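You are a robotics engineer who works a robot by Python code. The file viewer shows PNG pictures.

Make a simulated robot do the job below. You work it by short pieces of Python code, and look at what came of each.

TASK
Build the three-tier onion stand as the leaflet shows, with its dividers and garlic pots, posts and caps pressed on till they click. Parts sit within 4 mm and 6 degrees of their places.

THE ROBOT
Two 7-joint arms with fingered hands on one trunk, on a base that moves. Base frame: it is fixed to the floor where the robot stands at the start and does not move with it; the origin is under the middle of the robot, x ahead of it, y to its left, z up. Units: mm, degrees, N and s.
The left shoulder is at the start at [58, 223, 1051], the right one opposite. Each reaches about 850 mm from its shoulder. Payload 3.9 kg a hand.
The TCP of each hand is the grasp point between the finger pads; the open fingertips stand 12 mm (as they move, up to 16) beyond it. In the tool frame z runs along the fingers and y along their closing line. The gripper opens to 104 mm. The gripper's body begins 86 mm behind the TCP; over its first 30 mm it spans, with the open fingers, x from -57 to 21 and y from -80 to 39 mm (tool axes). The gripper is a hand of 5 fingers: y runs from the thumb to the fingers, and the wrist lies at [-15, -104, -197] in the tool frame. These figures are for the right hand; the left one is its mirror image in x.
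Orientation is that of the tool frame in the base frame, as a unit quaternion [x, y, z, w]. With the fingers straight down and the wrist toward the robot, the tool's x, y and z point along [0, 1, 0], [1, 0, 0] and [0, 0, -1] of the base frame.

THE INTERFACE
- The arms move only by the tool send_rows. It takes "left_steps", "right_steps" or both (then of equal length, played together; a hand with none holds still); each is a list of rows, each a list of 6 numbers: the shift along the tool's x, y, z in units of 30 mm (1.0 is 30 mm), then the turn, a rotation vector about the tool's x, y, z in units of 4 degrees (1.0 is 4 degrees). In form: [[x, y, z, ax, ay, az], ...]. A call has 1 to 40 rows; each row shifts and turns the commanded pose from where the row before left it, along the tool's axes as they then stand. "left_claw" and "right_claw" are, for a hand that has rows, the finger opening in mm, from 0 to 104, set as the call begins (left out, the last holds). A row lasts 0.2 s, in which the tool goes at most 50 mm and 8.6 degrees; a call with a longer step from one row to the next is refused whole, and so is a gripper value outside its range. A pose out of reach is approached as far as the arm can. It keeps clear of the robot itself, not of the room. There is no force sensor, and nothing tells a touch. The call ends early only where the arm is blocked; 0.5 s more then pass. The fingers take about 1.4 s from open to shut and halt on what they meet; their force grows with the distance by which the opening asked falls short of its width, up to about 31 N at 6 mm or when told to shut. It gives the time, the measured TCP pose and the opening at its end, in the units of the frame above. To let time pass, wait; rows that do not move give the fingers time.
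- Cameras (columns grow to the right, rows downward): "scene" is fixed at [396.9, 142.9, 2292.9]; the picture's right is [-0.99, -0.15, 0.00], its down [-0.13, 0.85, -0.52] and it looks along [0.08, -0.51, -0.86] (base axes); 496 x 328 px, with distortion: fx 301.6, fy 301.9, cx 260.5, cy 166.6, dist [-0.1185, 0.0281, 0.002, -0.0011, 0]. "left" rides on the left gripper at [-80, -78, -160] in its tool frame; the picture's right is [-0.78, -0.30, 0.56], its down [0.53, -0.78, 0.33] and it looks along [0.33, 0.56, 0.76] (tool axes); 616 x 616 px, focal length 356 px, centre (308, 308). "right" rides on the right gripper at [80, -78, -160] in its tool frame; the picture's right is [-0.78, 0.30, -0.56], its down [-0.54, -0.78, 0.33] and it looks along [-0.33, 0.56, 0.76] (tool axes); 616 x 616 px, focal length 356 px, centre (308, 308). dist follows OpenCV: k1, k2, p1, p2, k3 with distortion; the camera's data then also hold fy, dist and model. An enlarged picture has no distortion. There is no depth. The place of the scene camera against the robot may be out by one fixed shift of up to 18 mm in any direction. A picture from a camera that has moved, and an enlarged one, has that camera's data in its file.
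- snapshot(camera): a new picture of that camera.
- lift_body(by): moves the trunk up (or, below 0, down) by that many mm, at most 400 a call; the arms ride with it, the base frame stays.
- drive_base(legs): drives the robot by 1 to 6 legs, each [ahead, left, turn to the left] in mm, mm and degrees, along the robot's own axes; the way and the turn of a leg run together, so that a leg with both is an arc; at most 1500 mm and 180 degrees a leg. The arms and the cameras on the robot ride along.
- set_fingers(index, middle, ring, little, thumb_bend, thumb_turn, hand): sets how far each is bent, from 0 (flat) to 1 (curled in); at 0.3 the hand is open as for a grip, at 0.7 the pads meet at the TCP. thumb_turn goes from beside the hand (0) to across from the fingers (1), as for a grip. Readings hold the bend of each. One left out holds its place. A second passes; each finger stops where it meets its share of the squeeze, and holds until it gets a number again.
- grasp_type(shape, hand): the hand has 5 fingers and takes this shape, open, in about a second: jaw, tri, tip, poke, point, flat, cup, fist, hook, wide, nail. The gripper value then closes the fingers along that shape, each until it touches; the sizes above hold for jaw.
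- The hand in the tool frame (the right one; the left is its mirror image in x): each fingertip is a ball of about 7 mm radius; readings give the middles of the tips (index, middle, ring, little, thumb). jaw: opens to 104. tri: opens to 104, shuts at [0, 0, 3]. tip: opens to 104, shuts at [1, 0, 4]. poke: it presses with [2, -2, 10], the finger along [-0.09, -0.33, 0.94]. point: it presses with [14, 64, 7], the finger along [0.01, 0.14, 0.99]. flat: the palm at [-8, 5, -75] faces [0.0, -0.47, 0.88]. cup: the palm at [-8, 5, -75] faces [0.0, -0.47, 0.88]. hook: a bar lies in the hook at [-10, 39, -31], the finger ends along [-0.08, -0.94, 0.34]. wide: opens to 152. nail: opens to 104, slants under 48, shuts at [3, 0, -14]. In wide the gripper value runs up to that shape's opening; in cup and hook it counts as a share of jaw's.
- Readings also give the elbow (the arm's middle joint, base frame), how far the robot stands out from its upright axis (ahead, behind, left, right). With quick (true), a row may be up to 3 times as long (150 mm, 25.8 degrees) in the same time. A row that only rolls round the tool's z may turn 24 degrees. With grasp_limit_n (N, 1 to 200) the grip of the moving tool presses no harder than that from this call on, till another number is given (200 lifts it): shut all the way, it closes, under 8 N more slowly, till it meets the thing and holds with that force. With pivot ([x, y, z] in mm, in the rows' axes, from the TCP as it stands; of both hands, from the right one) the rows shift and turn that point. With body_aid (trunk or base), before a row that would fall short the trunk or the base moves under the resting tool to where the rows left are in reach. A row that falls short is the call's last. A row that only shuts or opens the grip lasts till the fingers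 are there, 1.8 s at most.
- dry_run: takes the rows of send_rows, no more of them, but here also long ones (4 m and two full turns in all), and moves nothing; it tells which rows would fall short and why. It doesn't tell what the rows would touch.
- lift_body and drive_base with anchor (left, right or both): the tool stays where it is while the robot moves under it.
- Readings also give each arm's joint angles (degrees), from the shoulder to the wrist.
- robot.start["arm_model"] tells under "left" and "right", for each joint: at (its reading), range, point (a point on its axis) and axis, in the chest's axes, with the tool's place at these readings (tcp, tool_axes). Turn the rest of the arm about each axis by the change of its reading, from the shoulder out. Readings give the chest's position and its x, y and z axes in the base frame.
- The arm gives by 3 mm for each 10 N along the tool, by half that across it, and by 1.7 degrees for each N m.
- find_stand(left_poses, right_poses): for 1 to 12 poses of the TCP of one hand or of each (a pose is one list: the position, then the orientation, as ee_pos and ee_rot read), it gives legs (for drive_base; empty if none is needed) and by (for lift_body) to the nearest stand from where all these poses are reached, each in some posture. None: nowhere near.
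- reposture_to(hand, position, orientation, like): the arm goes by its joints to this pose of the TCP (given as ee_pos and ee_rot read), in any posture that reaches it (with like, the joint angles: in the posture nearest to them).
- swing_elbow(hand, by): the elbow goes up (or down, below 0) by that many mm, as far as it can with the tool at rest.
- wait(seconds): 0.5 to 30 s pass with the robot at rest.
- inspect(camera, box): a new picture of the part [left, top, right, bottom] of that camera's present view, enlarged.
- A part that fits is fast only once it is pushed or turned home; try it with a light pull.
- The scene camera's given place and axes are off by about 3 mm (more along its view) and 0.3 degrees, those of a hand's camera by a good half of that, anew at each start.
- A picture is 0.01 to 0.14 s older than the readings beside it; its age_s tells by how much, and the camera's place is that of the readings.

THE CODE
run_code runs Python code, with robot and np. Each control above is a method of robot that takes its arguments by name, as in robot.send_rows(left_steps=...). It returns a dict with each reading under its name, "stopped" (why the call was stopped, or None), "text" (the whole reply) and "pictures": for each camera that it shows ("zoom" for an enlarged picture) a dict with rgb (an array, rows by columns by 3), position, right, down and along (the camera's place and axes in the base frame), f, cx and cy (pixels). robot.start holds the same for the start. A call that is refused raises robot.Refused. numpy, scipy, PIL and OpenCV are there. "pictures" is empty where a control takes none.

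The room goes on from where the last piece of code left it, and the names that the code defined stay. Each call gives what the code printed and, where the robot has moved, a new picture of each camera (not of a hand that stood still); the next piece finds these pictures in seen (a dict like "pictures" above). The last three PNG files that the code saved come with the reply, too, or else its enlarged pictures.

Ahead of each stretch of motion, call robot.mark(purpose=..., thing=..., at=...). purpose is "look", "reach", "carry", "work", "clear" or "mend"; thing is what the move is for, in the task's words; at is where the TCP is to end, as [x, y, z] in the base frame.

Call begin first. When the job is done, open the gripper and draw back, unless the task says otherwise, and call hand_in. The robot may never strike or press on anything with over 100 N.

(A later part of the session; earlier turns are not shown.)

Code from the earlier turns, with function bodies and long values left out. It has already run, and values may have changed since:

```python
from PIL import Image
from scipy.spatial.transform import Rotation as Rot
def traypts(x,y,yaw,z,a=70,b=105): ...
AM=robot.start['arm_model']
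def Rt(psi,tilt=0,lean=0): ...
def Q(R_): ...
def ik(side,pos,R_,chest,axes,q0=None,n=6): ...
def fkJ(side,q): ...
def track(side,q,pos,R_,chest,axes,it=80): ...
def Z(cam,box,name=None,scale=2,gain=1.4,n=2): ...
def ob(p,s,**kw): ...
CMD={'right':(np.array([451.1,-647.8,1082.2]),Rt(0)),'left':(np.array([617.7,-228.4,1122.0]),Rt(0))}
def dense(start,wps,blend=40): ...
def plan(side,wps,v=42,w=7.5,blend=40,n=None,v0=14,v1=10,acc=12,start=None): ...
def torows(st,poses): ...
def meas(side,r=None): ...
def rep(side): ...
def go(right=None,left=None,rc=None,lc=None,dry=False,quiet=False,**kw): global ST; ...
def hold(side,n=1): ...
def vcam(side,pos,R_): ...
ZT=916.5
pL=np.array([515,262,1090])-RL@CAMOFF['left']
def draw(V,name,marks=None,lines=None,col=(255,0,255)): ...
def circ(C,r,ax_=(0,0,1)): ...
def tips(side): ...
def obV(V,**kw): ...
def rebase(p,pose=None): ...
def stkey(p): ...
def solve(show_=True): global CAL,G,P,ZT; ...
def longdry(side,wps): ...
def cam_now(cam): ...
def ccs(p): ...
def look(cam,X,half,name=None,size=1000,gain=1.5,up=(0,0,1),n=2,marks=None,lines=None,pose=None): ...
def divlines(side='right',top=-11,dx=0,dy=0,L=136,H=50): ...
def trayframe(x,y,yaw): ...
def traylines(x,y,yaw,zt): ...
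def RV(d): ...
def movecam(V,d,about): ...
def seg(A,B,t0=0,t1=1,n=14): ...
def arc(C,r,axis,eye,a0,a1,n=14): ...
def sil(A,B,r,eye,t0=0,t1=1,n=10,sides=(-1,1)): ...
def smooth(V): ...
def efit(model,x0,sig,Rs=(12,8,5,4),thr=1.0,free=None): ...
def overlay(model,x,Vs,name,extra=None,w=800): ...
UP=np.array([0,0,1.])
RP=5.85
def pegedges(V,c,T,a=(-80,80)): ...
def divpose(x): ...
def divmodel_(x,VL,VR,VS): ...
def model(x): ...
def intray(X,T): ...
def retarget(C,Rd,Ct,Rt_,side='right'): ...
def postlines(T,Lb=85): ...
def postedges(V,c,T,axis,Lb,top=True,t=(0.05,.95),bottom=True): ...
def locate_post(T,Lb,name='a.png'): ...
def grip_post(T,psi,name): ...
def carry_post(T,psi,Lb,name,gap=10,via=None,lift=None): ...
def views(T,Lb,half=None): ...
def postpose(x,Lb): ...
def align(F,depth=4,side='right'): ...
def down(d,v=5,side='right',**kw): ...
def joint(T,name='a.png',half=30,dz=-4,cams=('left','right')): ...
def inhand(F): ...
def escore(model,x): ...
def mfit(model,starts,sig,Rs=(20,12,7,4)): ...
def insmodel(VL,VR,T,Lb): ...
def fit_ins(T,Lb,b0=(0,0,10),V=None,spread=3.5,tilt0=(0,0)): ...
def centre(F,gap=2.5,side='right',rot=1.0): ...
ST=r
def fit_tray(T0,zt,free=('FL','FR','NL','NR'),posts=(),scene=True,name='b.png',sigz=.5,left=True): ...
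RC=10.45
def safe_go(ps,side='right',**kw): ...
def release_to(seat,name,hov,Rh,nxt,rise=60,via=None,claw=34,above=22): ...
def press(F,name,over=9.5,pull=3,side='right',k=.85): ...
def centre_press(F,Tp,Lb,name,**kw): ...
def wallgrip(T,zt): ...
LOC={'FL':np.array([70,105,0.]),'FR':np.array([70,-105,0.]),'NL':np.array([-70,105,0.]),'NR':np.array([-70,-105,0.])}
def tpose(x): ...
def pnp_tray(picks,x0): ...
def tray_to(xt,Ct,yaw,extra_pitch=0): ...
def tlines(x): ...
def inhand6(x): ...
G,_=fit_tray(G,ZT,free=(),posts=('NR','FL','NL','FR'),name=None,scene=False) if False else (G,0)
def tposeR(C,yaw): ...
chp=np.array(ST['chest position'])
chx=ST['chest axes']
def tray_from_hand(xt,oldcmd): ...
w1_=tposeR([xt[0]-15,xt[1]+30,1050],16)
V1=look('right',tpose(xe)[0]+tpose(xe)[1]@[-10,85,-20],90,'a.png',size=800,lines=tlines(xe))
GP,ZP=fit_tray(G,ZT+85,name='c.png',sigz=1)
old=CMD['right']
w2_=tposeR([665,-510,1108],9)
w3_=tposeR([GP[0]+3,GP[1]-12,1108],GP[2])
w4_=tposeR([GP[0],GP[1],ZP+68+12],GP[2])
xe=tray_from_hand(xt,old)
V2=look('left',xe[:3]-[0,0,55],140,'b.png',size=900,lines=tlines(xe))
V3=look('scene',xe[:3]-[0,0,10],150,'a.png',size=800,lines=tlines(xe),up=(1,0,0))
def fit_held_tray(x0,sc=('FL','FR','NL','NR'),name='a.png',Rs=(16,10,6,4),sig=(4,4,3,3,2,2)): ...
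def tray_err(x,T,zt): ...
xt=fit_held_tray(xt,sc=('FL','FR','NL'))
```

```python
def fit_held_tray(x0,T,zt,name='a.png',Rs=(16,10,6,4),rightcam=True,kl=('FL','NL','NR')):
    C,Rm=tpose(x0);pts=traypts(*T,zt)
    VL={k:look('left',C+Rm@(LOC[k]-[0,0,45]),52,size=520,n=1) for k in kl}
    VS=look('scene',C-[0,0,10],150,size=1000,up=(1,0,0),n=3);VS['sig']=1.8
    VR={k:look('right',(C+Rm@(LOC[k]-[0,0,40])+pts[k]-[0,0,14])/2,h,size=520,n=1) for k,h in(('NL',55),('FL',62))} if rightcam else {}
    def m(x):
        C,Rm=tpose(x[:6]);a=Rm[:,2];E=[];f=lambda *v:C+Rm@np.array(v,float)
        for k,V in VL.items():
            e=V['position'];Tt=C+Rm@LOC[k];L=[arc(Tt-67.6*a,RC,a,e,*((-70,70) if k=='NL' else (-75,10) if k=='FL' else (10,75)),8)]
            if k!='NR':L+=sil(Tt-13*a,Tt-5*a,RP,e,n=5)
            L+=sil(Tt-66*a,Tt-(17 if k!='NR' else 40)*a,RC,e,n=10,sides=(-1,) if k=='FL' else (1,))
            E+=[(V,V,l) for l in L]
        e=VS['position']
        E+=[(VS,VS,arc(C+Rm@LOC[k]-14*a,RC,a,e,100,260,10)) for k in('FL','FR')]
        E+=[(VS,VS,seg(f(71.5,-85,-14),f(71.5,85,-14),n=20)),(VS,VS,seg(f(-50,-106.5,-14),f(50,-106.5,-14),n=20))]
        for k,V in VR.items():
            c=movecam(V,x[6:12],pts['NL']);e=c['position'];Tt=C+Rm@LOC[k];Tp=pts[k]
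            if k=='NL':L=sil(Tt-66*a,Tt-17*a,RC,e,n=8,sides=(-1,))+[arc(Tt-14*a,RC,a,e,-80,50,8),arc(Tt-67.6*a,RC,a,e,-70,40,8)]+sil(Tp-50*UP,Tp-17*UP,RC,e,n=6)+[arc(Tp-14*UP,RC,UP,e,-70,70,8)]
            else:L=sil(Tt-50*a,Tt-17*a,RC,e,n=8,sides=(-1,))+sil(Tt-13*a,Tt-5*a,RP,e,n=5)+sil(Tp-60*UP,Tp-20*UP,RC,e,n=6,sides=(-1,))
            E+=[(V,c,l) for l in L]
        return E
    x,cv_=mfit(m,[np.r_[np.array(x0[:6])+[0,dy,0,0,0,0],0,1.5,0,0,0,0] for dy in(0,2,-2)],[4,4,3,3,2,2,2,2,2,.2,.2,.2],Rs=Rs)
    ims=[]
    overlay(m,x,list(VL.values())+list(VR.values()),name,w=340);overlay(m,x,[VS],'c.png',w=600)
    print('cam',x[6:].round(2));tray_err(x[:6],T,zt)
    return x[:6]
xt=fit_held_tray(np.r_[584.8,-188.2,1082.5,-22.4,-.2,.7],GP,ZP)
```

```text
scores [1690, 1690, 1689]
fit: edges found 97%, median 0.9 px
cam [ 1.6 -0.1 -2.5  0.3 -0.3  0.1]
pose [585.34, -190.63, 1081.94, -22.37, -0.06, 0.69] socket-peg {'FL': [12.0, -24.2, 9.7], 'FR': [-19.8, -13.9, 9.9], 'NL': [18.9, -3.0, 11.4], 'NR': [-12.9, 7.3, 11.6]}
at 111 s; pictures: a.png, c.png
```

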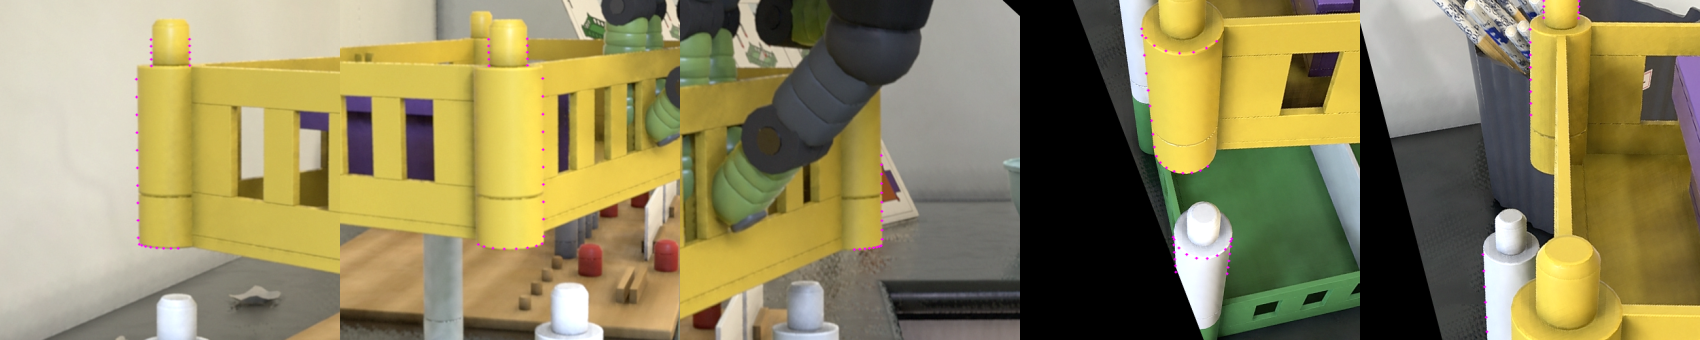

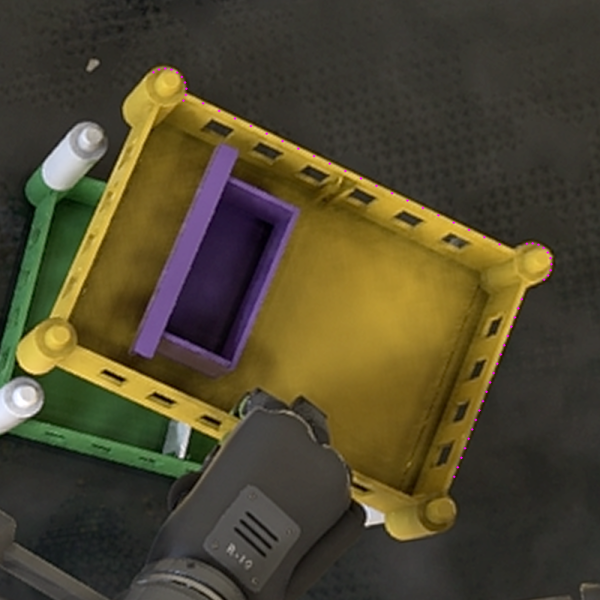

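```python
def tray_step(gap,T,zt,w=2.0,v=6,**kw):
    global xt
    old=CMD['right'];tg=tray_to(xt,[T[0],T[1],zt+68+gap],T[2])
    safe_go(plan('right',[tg],v=v,w=w,v0=3,v1=2.5,acc=2));print(ST['right_fingertips'])
    xt=fit_held_tray(tray_from_hand(xt,old),T,zt,Rs=(20,12,7,4),**kw)
tray_step(5,GP,ZP)
```

```text
t 113.2 7 rows
right cmd [ 514.  -168.7 1040.8] meas-cmd [-0.5 -1.2 -0.8] rot(base) [0.13, 0.12, -0.09] w 0.0 q [152.4, 1.1, -101.9, 117.2, 92.9, -103.5, 136.9] el [376.4, -373.5, 1307.5]
[[8.1, 5.0, 4.2], [-9.4, 1.5, 2.7], [-24.7, -4.9, -64.3], [-37.8, -6.3, -70.4], [0.2, -5.8, 2.4]]
scores [1005, 955, 945]
fit: edges found 69%, median 1.2 px
cam [-0.8  2.   0.2  0.2  0.  -0.2]
pose [584.05, -181.49, 1074.34, -14.38, -0.52, -0.85] socket-peg {'FL': [1.6, -2.2, 3.2], 'FR': [-2.5, -1.2, 5.1], 'NL': [2.2, 0.4, 1.1], 'NR': [-1.8, 1.4, 3.0]}
at 113 s; pictures: scene, right, a.png, c.png
```

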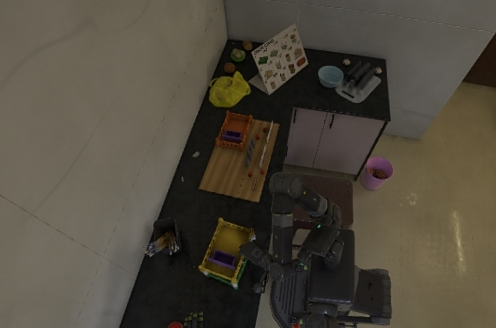

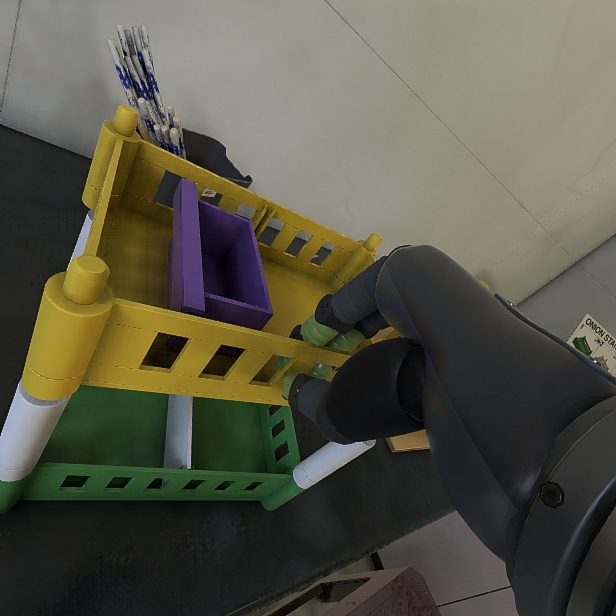

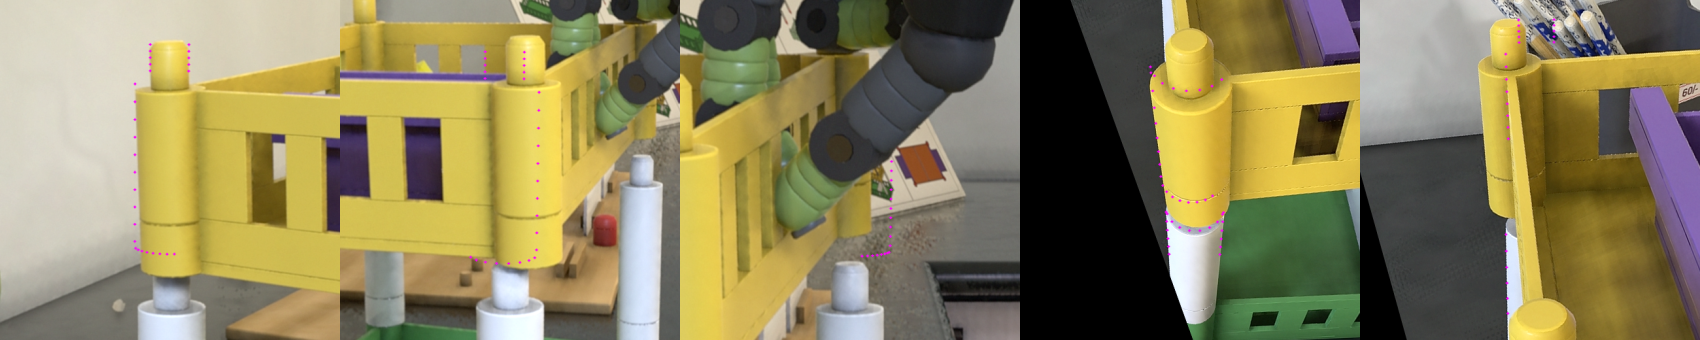

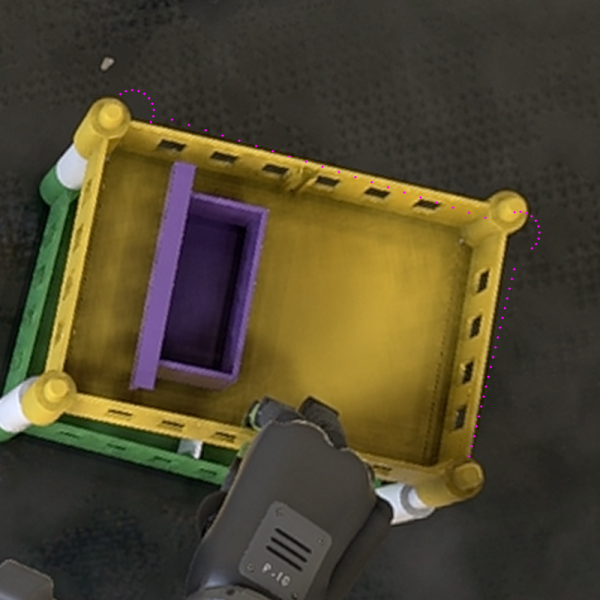

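```python
V2=look('left',xt[:3]-[0,0,55],140,'b.png',size=1000)
V3=look('scene',xt[:3]-[0,0,10],150,'a.png',size=800,up=(1,0,0),n=3)
```

```text
at 113 s; pictures: b.png, a.png
```

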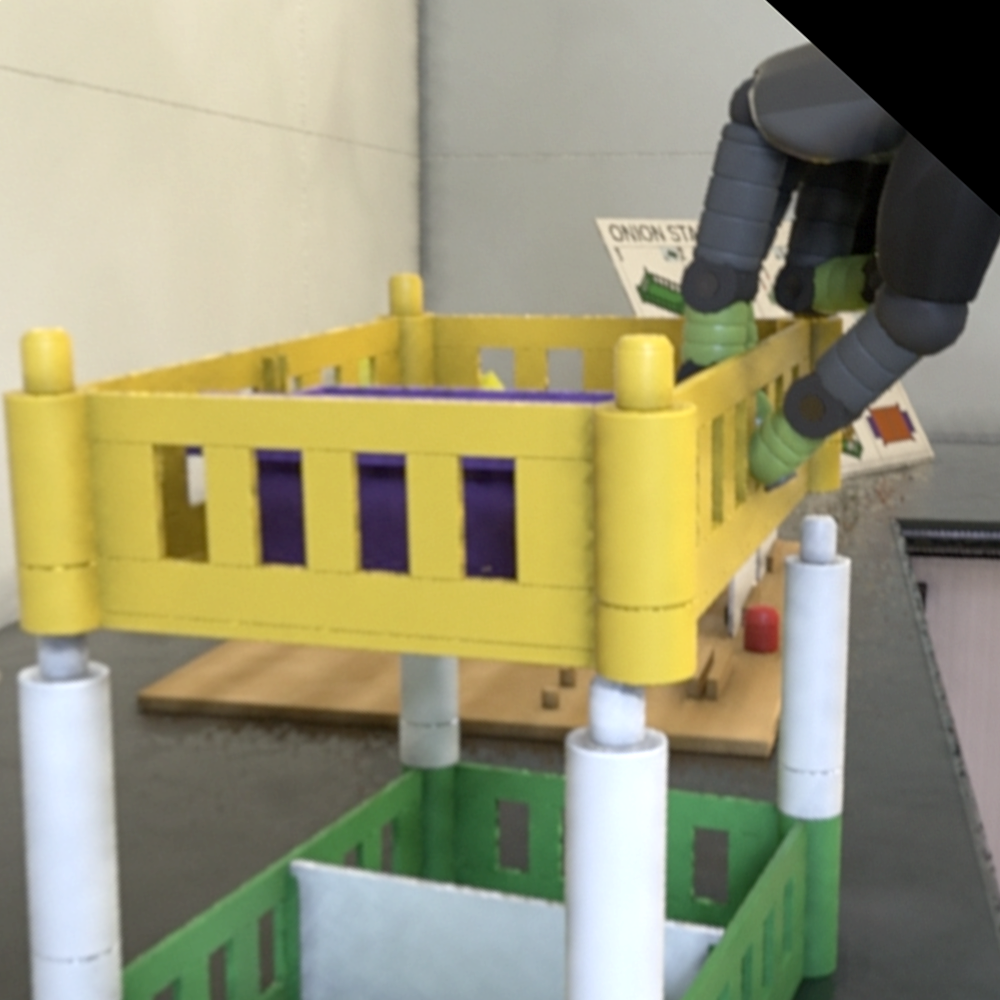

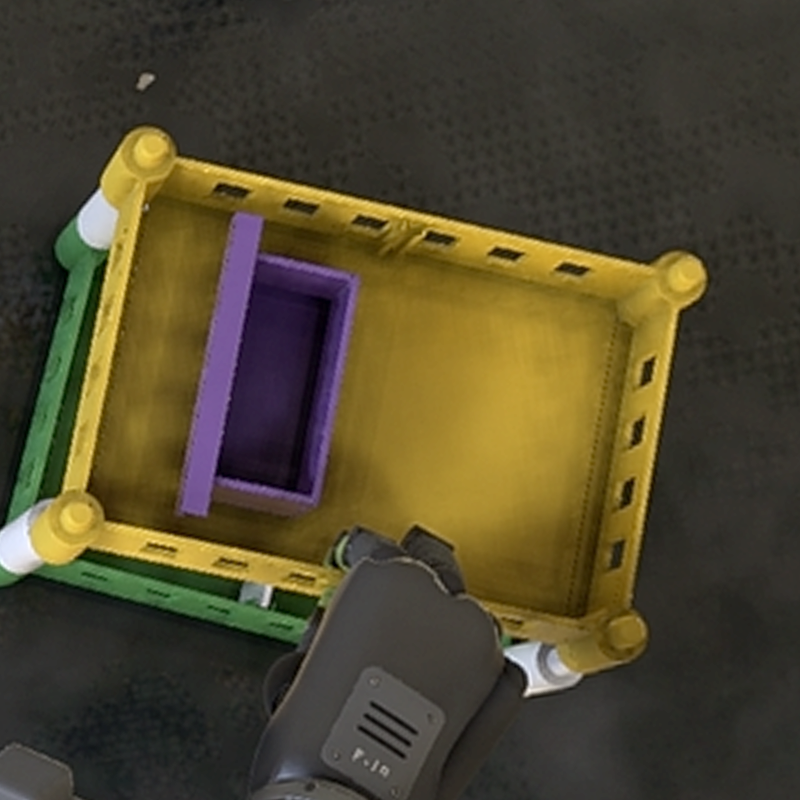

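```python
xt=pnp_tray([(V2,dict(FL=(46,328),FR=(404,275),NL=(643,336))),(V3,dict(FL=(153,148),FR=(686,270),NL=(77,513),NR=(630,631)))],xt)
xt=fit_held_tray(xt,GP,ZP);inhand6(xt)
```

```text
pose [ 585.6 -175.2 1075.9  -10.5   -2.3    0.4] res 4.7
{'FL': array([ 673.5,  -84.9, 1071.3]), 'FR': array([ 635.2, -291.2, 1079.6]), 'NL': array([ 535.9,  -59.3, 1072.3]), 'NR': array([ 497.6, -265.6, 1080.6])}
scores [1644, 1644, 1643]
fit: edges found 98%, median 0.7 px
cam [ 2.6  0.9 -4.   0.2 -0.3 -0.2]
pose [585.7, -176.84, 1074.91, -10.58, -2.33, 0.46] socket-peg {'FL': [-4.5, 6.6, -1.1], 'FR': [5.1, 4.7, 7.4], 'NL': [-5.8, 0.2, -0.0], 'NR': [3.8, -1.6, 8.5]}
TCP in tray frame [-71.7  -3.8 -34.9] tips [[-63.0, 1.7, -36.1], [-72.7, -13.2, -37.6], [-75.6, -1.7, -39.3]]
tool axes in tray [[0.35, 0.93, 0.09], [0.85, -0.36, 0.38], [0.39, -0.06, -0.92]]
at 113 s; pictures: a.png, c.png
```

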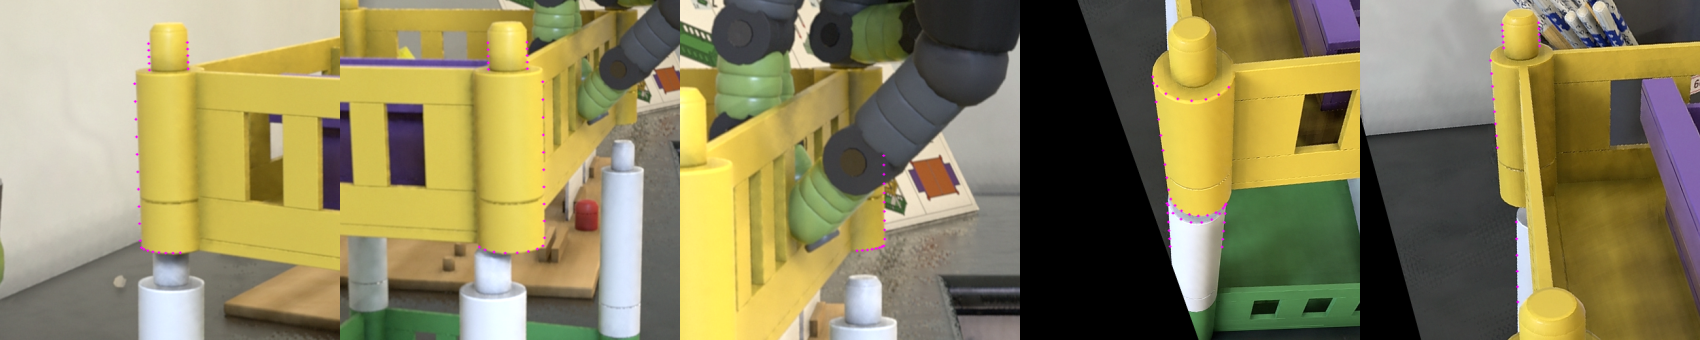

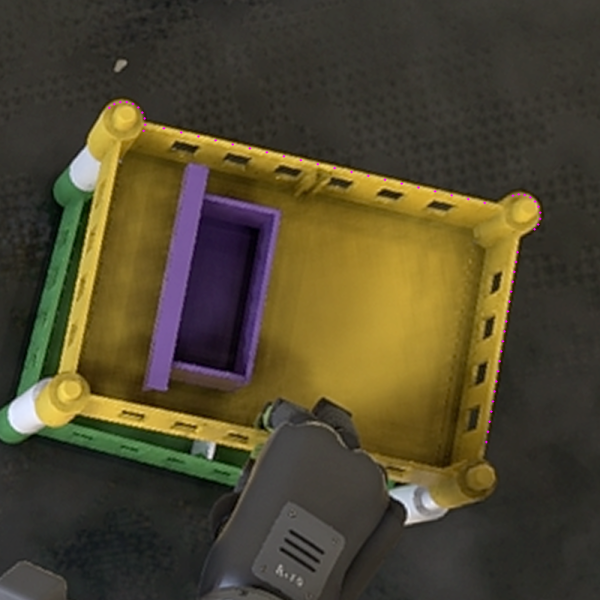

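```python
def tray_slide(T,zt,dz=0,kyaw=1.0,roll=0,pitch=0,n=None,**kw):
    """turn and shift in the plane so that the sockets come over the pegs"""
    global xt
    old=CMD['right'];C,Rm=tpose(xt);S=C-68*Rm[:,2];D=Rot.from_euler('z',(T[2]-xt[3]),degrees=True).as_matrix()
    p,R_=old;tp=np.array([T[0],T[1],S[2]+dz])+D@(p-S);Dk=Rot.from_euler('z',kyaw*(T[2]-xt[3]),degrees=True).as_matrix()
    Rz=Rot.from_euler('z',T[2],degrees=True).as_matrix();Dr=Rz@RV([roll,pitch,0])@Rz.T
    go(right=plan('right',[(tp,Dr@Dk@R_)],v=4,w=1.0,v0=3,v1=2.5,acc=2,n=n));print(ST['right_fingertips'])
    xe=tray_from_hand(xt,old);xt=fit_held_tray2([xe,(xe+xt)/2,xt],T,zt,**kw)
def fit_held_tray2(starts,T,zt,name='a.png',kl=('FL','NL','NR')):
    x0=starts[0];C,Rm=tpose(x0);pts=traypts(*T,zt)
    VL={k:look('left',C+Rm@(LOC[k]-[0,0,45]),56,size=500,n=1) for k in kl}
    VS=look('scene',C-[0,0,10],150,size=900,up=(1,0,0),n=3);VS['sig']=1.8
    def m(x):
        C,Rm=tpose(x[:6]);a=Rm[:,2];E=[];f=lambda *v:C+Rm@np.array(v,float)
        for k,V in VL.items():
            e=V['position'];Tt=C+Rm@LOC[k];L=[arc(Tt-67.6*a,RC,a,e,*((-70,70) if k=='NL' else (-75,40) if k=='FL' else (10,75)),8)]
            if k!='NR':L+=sil(Tt-13*a,Tt-5*a,RP,e,n=5)+[arc(Tt-.2*a,3.8,a,e,140,220,3)]
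            L+=sil(Tt-66*a,Tt-(17 if k!='NR' else 45)*a,RC,e,n=10,sides=(-1,) if k=='FL' else (1,))
            E+=[(V,V,l) for l in L]
        e=VS['position']
        E+=[(VS,VS,arc(C+Rm@LOC[k]-14*a,RC,a,e,100,260,10)) for k in('FL','FR')]
        E+=[(VS,VS,seg(f(71.5,-85,-14),f(71.5,85,-14),n=20)),(VS,VS,seg(f(-50,-106.5,-14),f(50,-106.5,-14),n=20))]
        return E
    S=[]
    for s in starts:S.append(s)
    C,Rm=tpose(x0);g=C+Rm@[-70,0,-35]
    for dyaw,dr in((2.5,0),(-2.5,0),(0,2.5),(0,-2.5),(2.5,-2.5),(-2.5,-2.5)):
        s=x0+[0,0,0,dyaw,dr,0];s[:3]=g-tpose(s)[1]@[-70,0,-35];S.append(s)
    x,cv_=mfit(m,S,[4,4,4,3,3,2],Rs=(24,14,8,4))
    overlay(m,x,list(VL.values())+[VS],name,w=420);tray_err(x,T,zt);return x
robot.mark(purpose='carry',thing='yellow tray',at=(CMD['right'][0]+[1,.7,0]).round(1).tolist())
tray_slide(GP,ZP)
```

```text
t 114.3 4 rows
right cmd [ 514.9 -167.9 1040.8] meas-cmd [0.7 0.2 0.7] rot(base) [0.11, -0.15, -0.17] w 0.0 q [152.3, -0.3, -102.3, 115.2, 94.3, -104.8, 138.1] el [374.0, -364.8, 1309.0]
[[9.8, 5.8, 4.6], [-7.6, 2.6, 3.4], [-24.7, -4.9, -64.3], [-37.8, -6.3, -70.4], [0.2, -5.8, 2.4]]
scores [1103, 1103, 1102, 768, 722, 714, 680, 564, 544]
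fit: edges found 92%, median 1.1 px
pose [587.37, -174.29, 1075.19, -8.52, -2.25, 0.76] socket-peg {'FL': [-6.4, 12.3, -1.1], 'FR': [10.7, 9.2, 7.2], 'NL': [-8.5, 1.0, 0.8], 'NR': [8.5, -2.1, 9.0]}
at 114 s; pictures: scene, a.png
```

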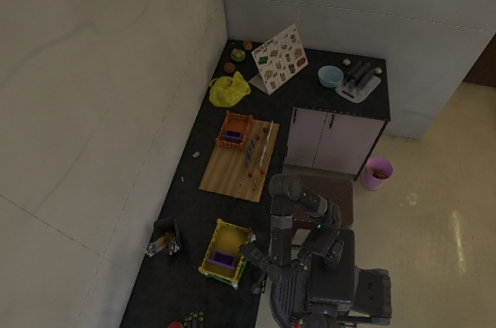

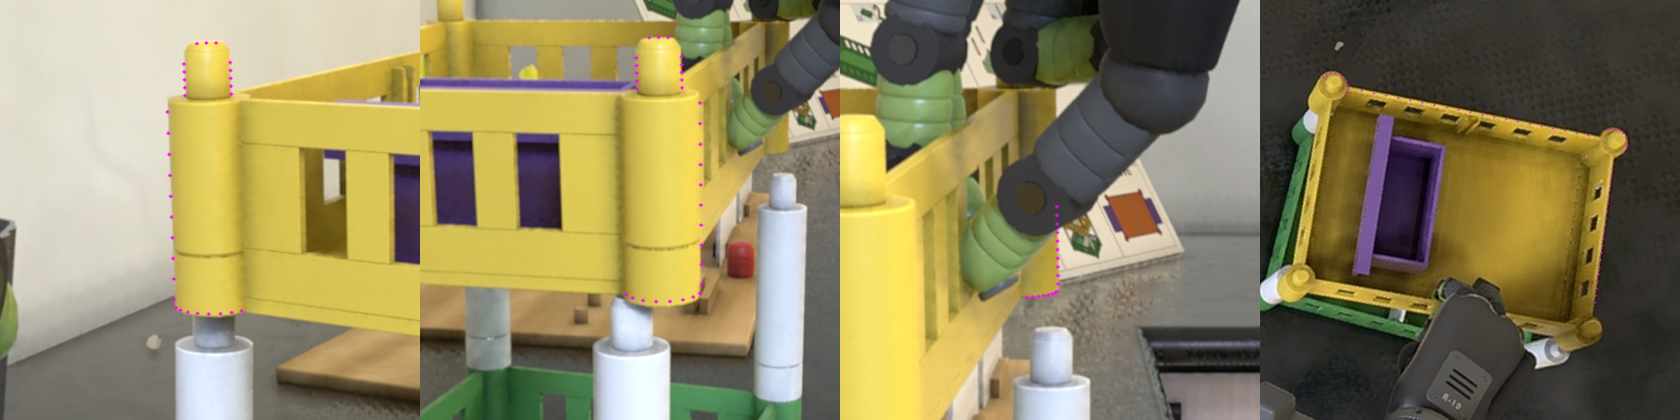

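```python
tray_slide(GP,ZP,dz=-2.5,kyaw=1.25,pitch=-2.2);inhand6(xt)
```

```text
t 116.1 7 rows
right cmd [ 514.8 -167.2 1038.3] meas-cmd [ 0.6 -0.6  1.5] rot(base) [-0.05, 0.19, -0.1] w 0.0 q [146.3, -2.6, -99.5, 112.0, 93.2, -114.4, 142.8] el [401.4, -349.7, 1286.4]
[[9.3, 4.7, 3.2], [-7.6, 2.6, 3.4], [-24.7, -4.9, -64.3], [-37.8, -6.3, -70.4], [-0.6, -6.3, 2.5]]
scores [1102, 1102, 1101, 1101, 1101, 1093, 1020, 984, 654]
fit: edges found 96%, median 1.0 px
pose [585.81, -179.7, 1074.57, -13.66, -2.39, -0.7] socket-peg {'FL': [1.6, -1.5, -0.2], 'FR': [0.1, -0.9, 8.6], 'NL': [1.8, -0.5, -1.9], 'NR': [0.3, 0.0, 6.9]}
TCP in tray frame [-72.4  -3.1 -35.6] tips [[-63.2, 2.8, -35.7], [-72.3, -11.4, -38.4], [-76.7, -1.1, -40.4]]
tool axes in tray [[0.44, 0.89, 0.1], [0.81, -0.44, 0.39], [0.39, -0.09, -0.92]]
at 116 s; pictures: scene, right, a.png
```

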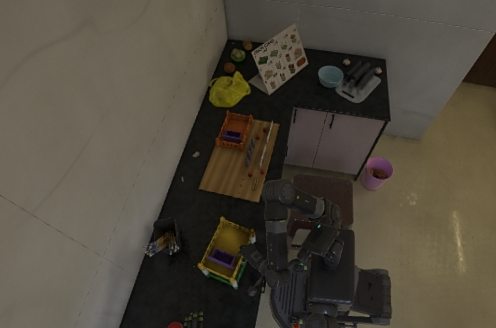

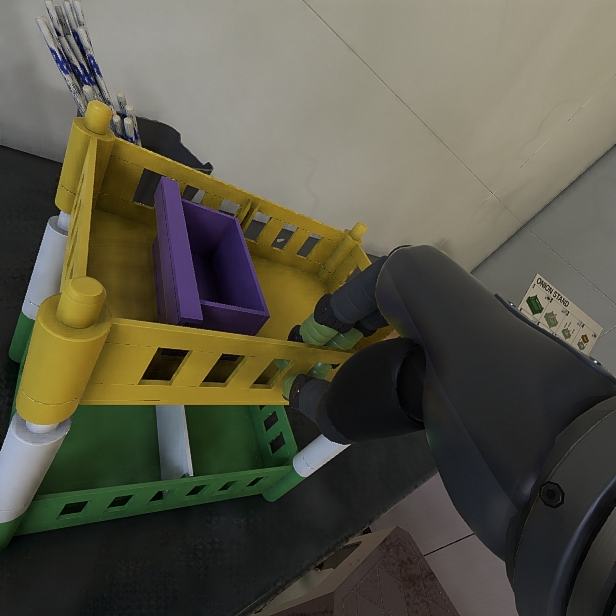

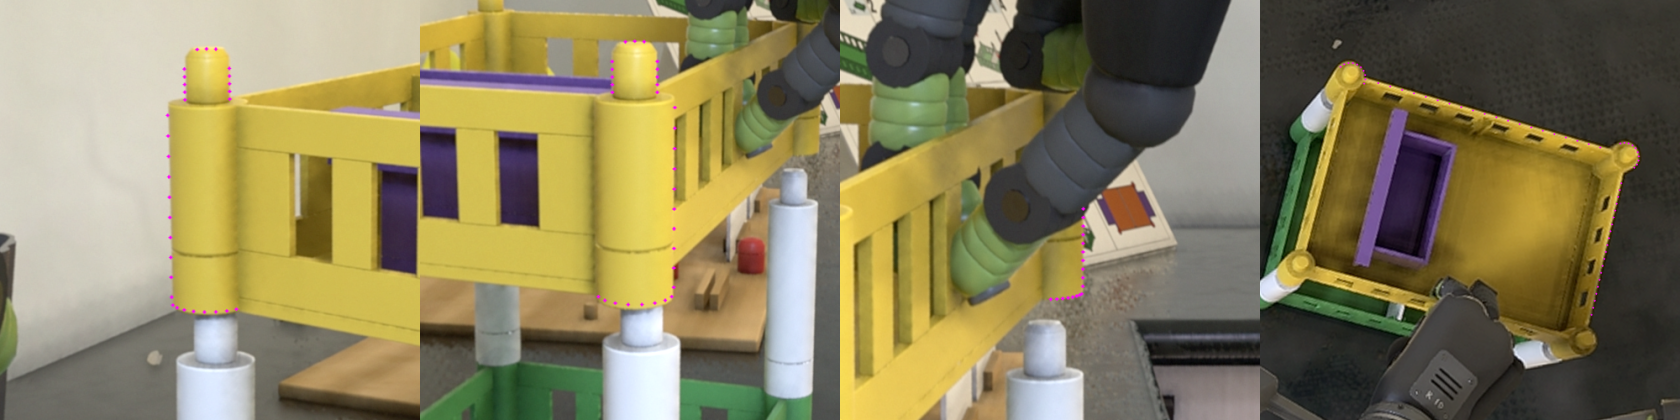

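```python
tray_slide(GP,ZP,dz=-9,kyaw=0,pitch=1.0,roll=1.2,n=5)
```

```text
t 117.2 5 rows
right cmd [ 513.8 -167.  1029.3] meas-cmd [0.8 0.  0.6] rot(base) [-0.01, 0.29, -0.07] w 0.0 q [145.3, -2.3, -99.6, 113.0, 93.1, -113.4, 144.7] el [404.7, -354.2, 1282.2]
[[9.7, 5.4, 4.0], [-7.6, 2.6, 3.4], [-24.7, -4.9, -64.3], [-37.8, -6.3, -70.4], [-0.6, -6.3, 2.5]]
scores [1113, 1111, 1111, 1110, 1110, 1109, 944, 907, 824]
fit: edges found 95%, median 1.0 px
pose [585.77, -179.49, 1064.41, -13.48, -2.8, 0.38] socket-peg {'FL': [-0.2, -1.2, -12.4], 'FR': [-0.9, -0.7, -2.1], 'NL': [-0.0, -0.6, -11.4], 'NR': [-0.7, -0.2, -1.2]}
at 117 s; pictures: scene, right, a.png
```

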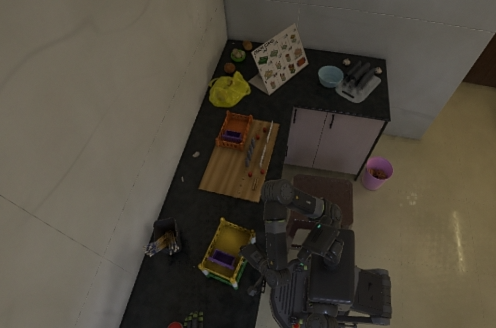

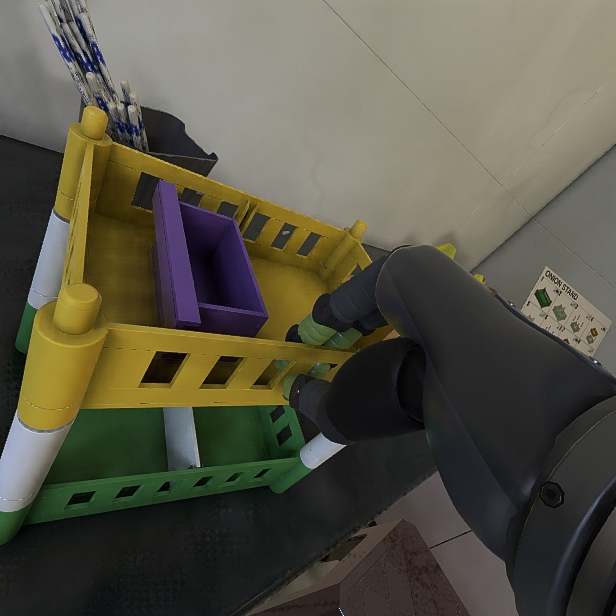

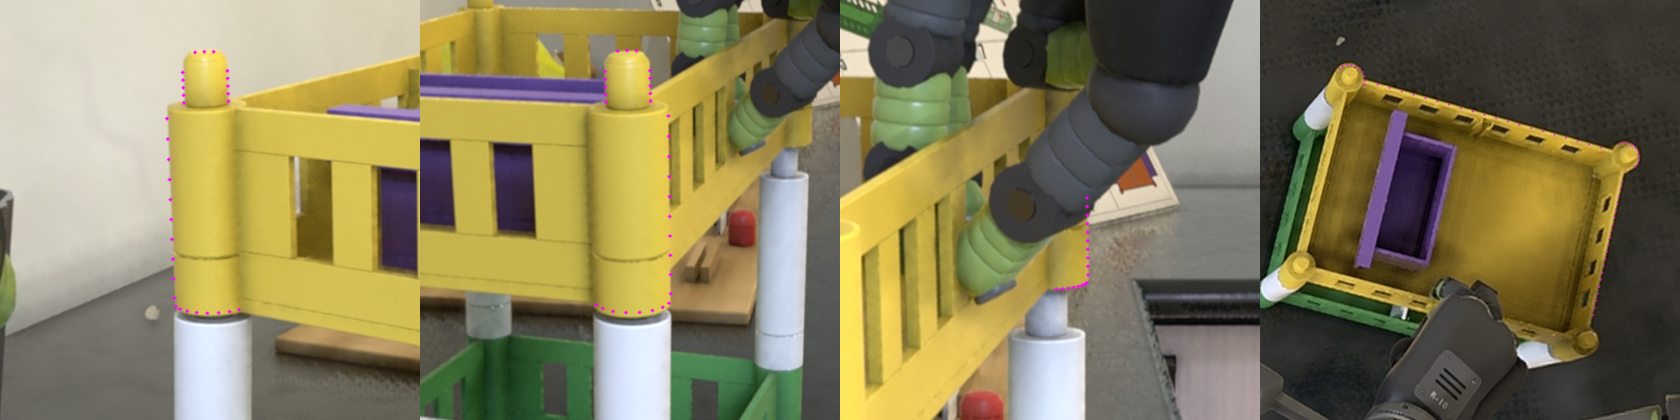

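```python
tray_slide(GP,ZP,dz=-9,kyaw=0,pitch=-.3,roll=3.0,n=5)
```

```text
t 118.4 5 rows
right cmd [ 514.2 -166.6 1020.3] meas-cmd [0.6 0.2 0.6] rot(base) [-0.21, 0.2, 0.12] w 0.0 q [144.4, -1.6, -99.6, 114.8, 92.2, -112.1, 148.1] el [408.5, -360.1, 1277.2]
[[9.7, 5.4, 4.0], [-9.2, 2.6, 3.4], [-24.7, -4.9, -64.3], [-37.8, -6.3, -70.4], [-0.6, -6.3, 2.5]]
scores [1150, 1145, 1143, 1143, 1142, 1141, 1140, 1140, 930]
fit: edges found 95%, median 1.1 px
pose [584.35, -181.65, 1057.12, -13.61, 0.37, -0.32] socket-peg {'FL': [0.4, 0.0, -13.1], 'FR': [-0.9, 0.3, -14.4], 'NL': [0.6, 0.9, -13.9], 'NR': [-0.7, 1.2, -15.2]}
at 118 s; pictures: scene, right, a.png
```

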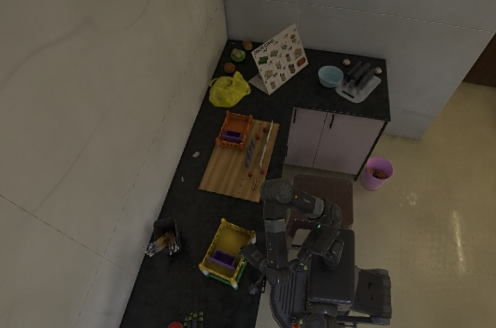

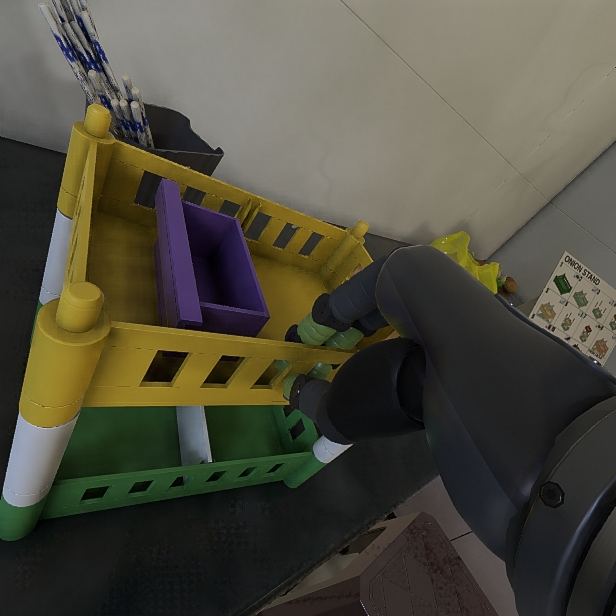

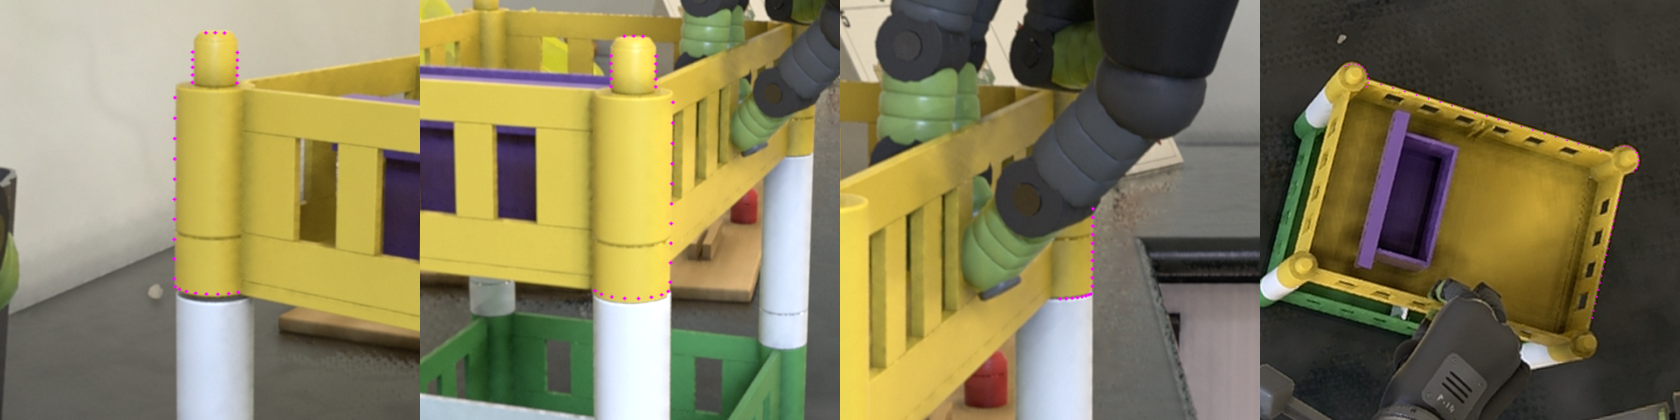

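```python
ZY2=ZP+54
print(G,GP,ZP)
def fs(**kw):print(robot.find_stand(**{k:[list(map(float,p))+list(map(float,Q(R_))) for p,R_ in v] for k,v in kw.items()})['text'].replace('\n',' '))
O=[706.8,-910.2,-5.4]
f=trayframe(*GP)
poses=dict(ow=(trayframe(*O)(-69,28,903),Rt(O[2],28)),d3=((502,-929,896),Rt(-5)),c4=((535,-955,875),Rt(-30)),s4=((585,-830,915),Rt(-5)),
 gFL=(f(70,105,1135),Rt(20)),owp=(f(-69,28,1190),Rt(GP[2],28)),d3p=(f(0,0,1215),Rt(GP[2]+90)),capFL=(f(70,105,1215),Rt(20)),capNL=(f(-70,105,1215),Rt(20)),capNR=(f(-70,-105,1215),Rt(20)),potR=(f(0,-105,1210),Rt(GP[2]+90)))
for k,v in poses.items():print(k,end=' ');fs(right_poses=[v])
print('left pot pick',end=' ');fs(left_poses=[(f(0,62,1030),Rt(GP[2]+90)),(f(0,62,1100),Rt(GP[2]+90))])
print('left pot hang',end=' ');fs(left_poses=[(f(0,105,1210),Rt(GP[2]-90))])
qL=ST['left_joint angles']
for dz in(0,100,150,200):
    q=qL;out=[]
    for t in np.linspace(0,1,7):
        e,q,el=track('left',q,(1-t)*(pL+[0,0,dz])+t*f(0,62,1100),Rt(-76+152.7*t,36*(1-t)),chp+[0,0,dz],chx,it=40);out.append(e)
    print(dz,np.array(out),q,el,track('left',q,f(0,62,1030),Rt(76.7),chp+[0,0,dz],chx,it=40))
```

```text
[np.float64(584.9828735339471), np.float64(-181.52266182763302), np.float64(-13.22613334946101)] [np.float64(585.006585519912), np.float64(-181.9329777419852), np.float64(-13.24403523061842)] 1003.2684142610094
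ow legs: [] by: -100.0
d3 legs: [] by: 0.0
c4 legs: [] by: 0.0
s4 legs: [] by: 0.0
gFL legs: [[0.0, 0.0, 15.0]] by: 0.0
owp legs: [] by: 0.0
d3p legs: [] by: 200.0
capFL legs: [[0.0, 0.0, 15.0]] by: 200.0
capNL legs: [] by: 100.0
capNR legs: [] by: 0.0
potR legs: [] by: 100.0
left pot pick legs: [[0.0, 0.0, -15.0]] by: 0.0
left pot hang legs: [[0.0, 0.0, -15.0]] by: 200.0
0 [0. 0. 0. 0. 0. 0. 0.] [ 148.   -1. -115.   71.  117. -114.  131.] [ 399.   37. 1291.] (np.float64(0.0), array([ 143.,    1., -116.,   81.,  115., -108.,  140.]), array([ 420.,   46., 1270.]))
100 [0. 0. 0. 0. 0. 0. 0.] [ 140.    1. -116.   83.  113. -106.  143.] [ 431.   48. 1357.] (np.float64(0.0), array([ 133.,    1., -118.,   88.,  108., -101.,  150.]), array([ 455.,   47., 1324.]))
150 [0. 0. 0. 0. 0. 0. 0.] [ 135.    1. -117.   87.  109. -103.  148.] [ 449.   49. 1383.] (np.float64(0.0), array([ 127.,    1., -118.,   89.,  104.,  -99.,  154.]), array([ 472.,   46., 1343.]))
200 [0. 0. 0. 0. 0. 0. 0.] [ 129.    1. -117.   89.  105. -101.  153.] [ 467.   49. 1403.] (np.float64(0.0), array([ 120.,    1., -119.,   90.,   98.,  -98.,  158.]), array([ 488.,   46., 1354.]))
at 118 s; pictures: scene
```

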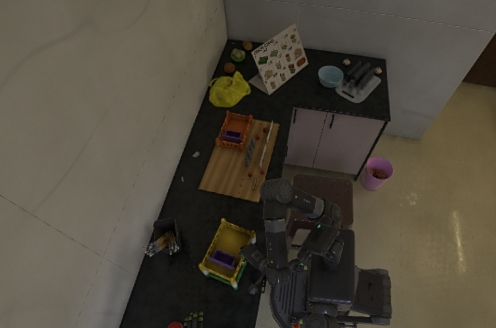

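```python
p,R_=CMD['right']
robot.mark(purpose='clear',thing='yellow tray',at=(p+[0,0,70]).round(1).tolist())
go(right=hold('right'),rc=34);print(ST['right_fingertips'])
Vs=[look('left',traypts(*GP,ZP-14)[k],22,size=400) for k in('FL','NL','NR')]+[look('right',CMD['right'][0],45,size=400)]
Image.fromarray(np.concatenate([draw(V,None) for V in Vs],1)).save('a.png')
```

```text
t 120.1 1 rows
right cmd [ 514.2 -166.6 1020.3] meas-cmd [0.3 0.7 1.5] rot(base) [0.21, 0.12, 0.09] w 34.7 q [144.4, -1.5, -99.5, 114.9, 92.1, -112.0, 148.4] el [408.5, -360.1, 1277.2]
[[8.9, 23.2, 4.2], [-8.6, 23.8, 4.5], [-25.6, -7.4, -54.5], [-36.1, -7.1, -62.0], [0.0, -25.6, 3.1]]
at 120 s; pictures: scene, right, a.png
```

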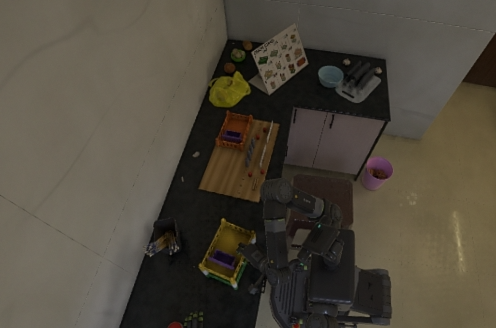

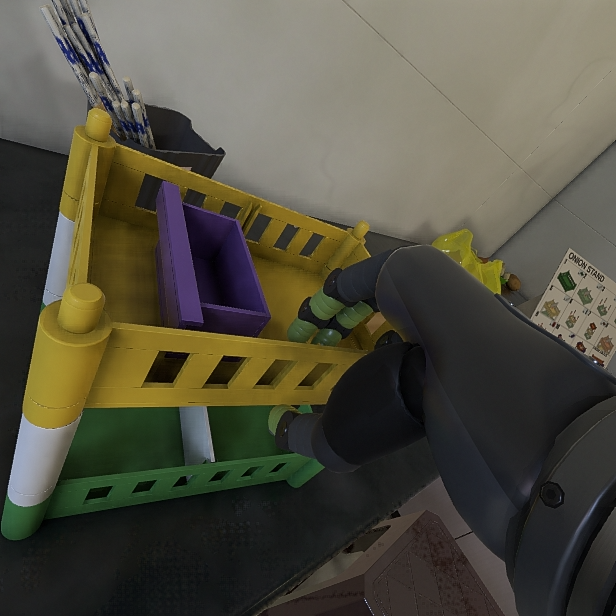

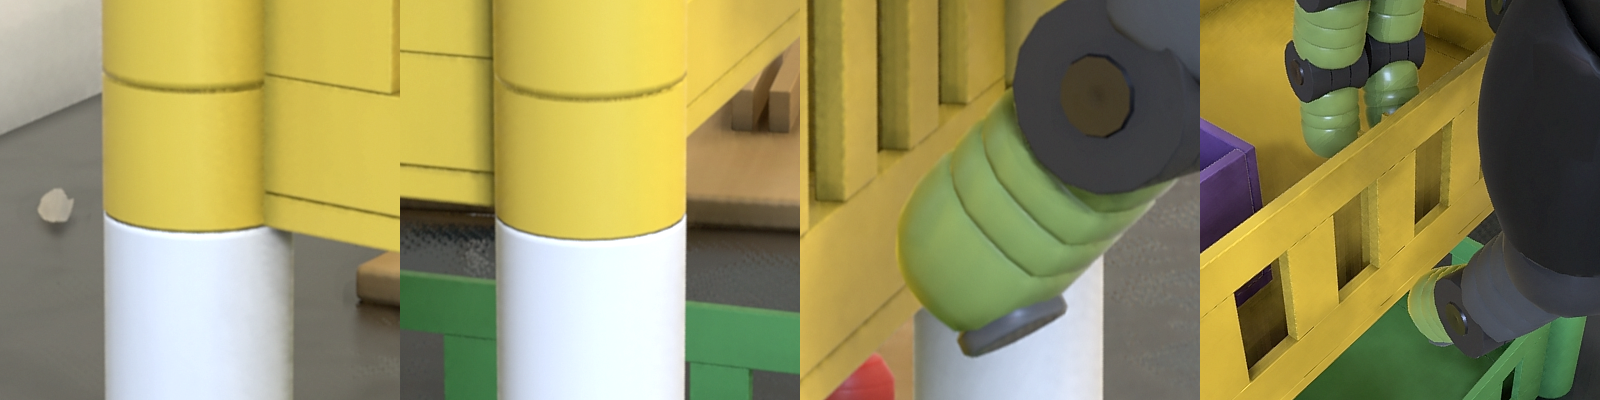

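```python
def lift(by,**kw):
    global ST
    old={s:meas(s) for s in('left','right')};c0=np.array(ST['chest position'])
    r=robot.lift_body(by=by,**kw);ST=r
    print('stopped',r['stopped'],'t',r['time'],'chest',r['chest position'],r['chest axes'][0],r['trunk travel left (down, up)'],r['stands out'])
    for s in old:
        p,R_=meas(s);d=p-old[s][0];print(s,'moved',d,np.degrees(Rot.from_matrix(R_@old[s][1].T).as_rotvec()))
        anch=kw.get('anchor') in(s,'both')
        if not anch:CMD[s]=(CMD[s][0]+[0,0,by],CMD[s][1])
        rep(s)
lift(70)
```

```text
stopped None t 121.5 chest [111.7, -162.5, 1130.6] [0.9969, -0.0016, -0.0793] [-245.0, 146.0] [571.0, 395.0, 544.0, 276.0]
left moved [-0.6 -0.3 69.3] [ 0.1 -0.2  0.1]
left cmd [ 630.8  128.4 1076.2] meas-cmd [-0.3  1.6  0.6] rot(base) [-0.02, -0.07, -0.09] w 103.5 q [57.0, 41.8, -2.8, 76.0, 109.2, -97.4, -50.7] el [359.6, 276.3, 993.0]
right moved [ 0.4  0.4 69.1] [-0.2 -0.1 -0. ]
right cmd [ 514.2 -166.6 1090.3] meas-cmd [0.7 1.1 0.6] rot(base) [0.0, 0.03, 0.06] w 34.5 q [132.8, -0.3, -99.3, 112.4, 85.0, -115.0, 145.4] el [409.7, -365.5, 1328.0]
at 122 s; pictures: scene, right, left
```

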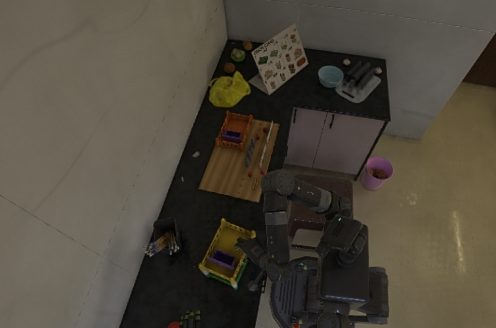

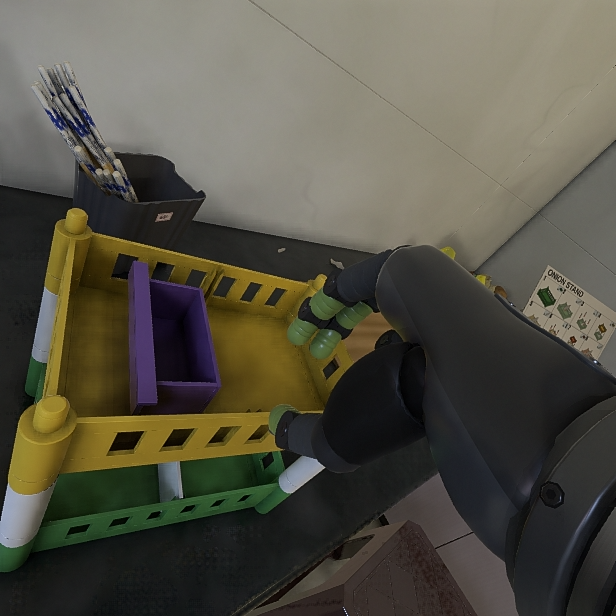

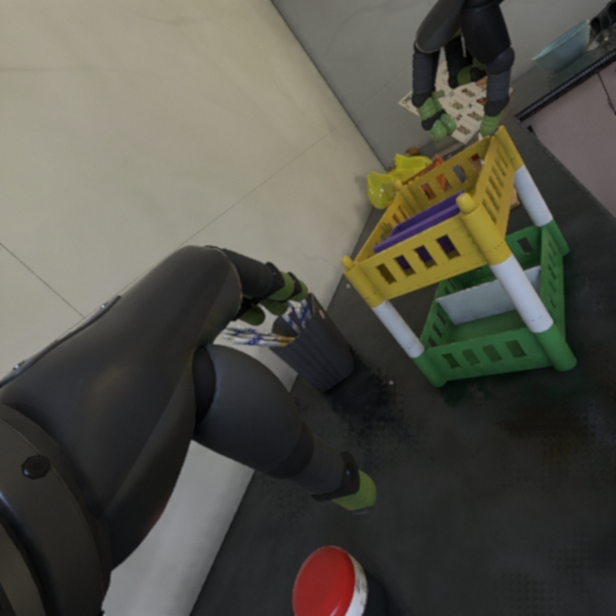

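```python
chp=np.array(ST['chest position']);chx=ST['chest axes']
def chest_at(h):
    x=137.7-0.37*h;a=np.radians(9.6-0.072*h);return np.array([x,-165,1056+h*1.05]),[[np.cos(a),0,-np.sin(a)],[0,1,0],[np.sin(a),0,np.cos(a)]]
def wristdist(side,p,R_,h):
    c,A=chest_at(h);A=np.array(A).T;S=c+A@np.array(AM[side]['point'][1]);W=np.array(p)+R_@[-15 if side=='right' else 15,-104.5,-197];return round(np.linalg.norm(W-S))
for k,(p,R_) in poses.items():print(k,[wristdist('right',p,R_,h) for h in(-50,0,35,70,120,200)])
for psi in(0,20,40):print('capFL',psi,[wristdist('right',f(70,105,1190),Rt(psi),h) for h in(0,35,70,120,200)],[wristdist('right',f(70,105,1190),Rt(psi,10),h) for h in(0,35,70,120,200)])
print('d3p',[wristdist('right',f(0,0,1205),Rt(76),h) for h in(0,35,70,120,200)],'Lhang',[wristdist('left',f(0,105,1205),Rt(-103),h) for h in(0,35,70,120,200)])
V1=look('right',f(0,45,1030),75,'a.png',size=1000,gain=1.8)
V2=look('left',f(0,45,1030),95,'b.png',size=900,lines=traylines(*GP,ZY2))
V3=look('scene',f(0,45,1030),90,'c.png',size=800,up=(1,0,0),n=4,lines=traylines(*GP,ZY2))
```

```text
ow [554, 562, 572, 584, 605, 649]
d3 [593, 593, 597, 603, 616, 648]
c4 [588, 591, 597, 605, 621, 657]
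s4 [546, 546, 551, 558, 573, 608]
gFL [568, 550, 542, 536, 533, 542]
owp [446, 415, 397, 383, 369, 366]
d3p [573, 548, 533, 521, 509, 504]
capFL [619, 595, 582, 571, 561, 556]
capNL [558, 528, 509, 493, 476, 462]
capNR [469, 430, 406, 384, 359, 336]
potR [545, 518, 502, 489, 476, 469]
capFL 0 [588, 576, 566, 558, 557] [554, 542, 533, 525, 525]
capFL 20 [581, 568, 559, 551, 551] [542, 530, 521, 513, 515]
capFL 40 [586, 574, 566, 558, 559] [548, 536, 528, 521, 524]
d3p [540, 526, 514, 503, 500] Lhang [590, 578, 569, 562, 562]
at 122 s; pictures: a.png, b.png, c.png
```

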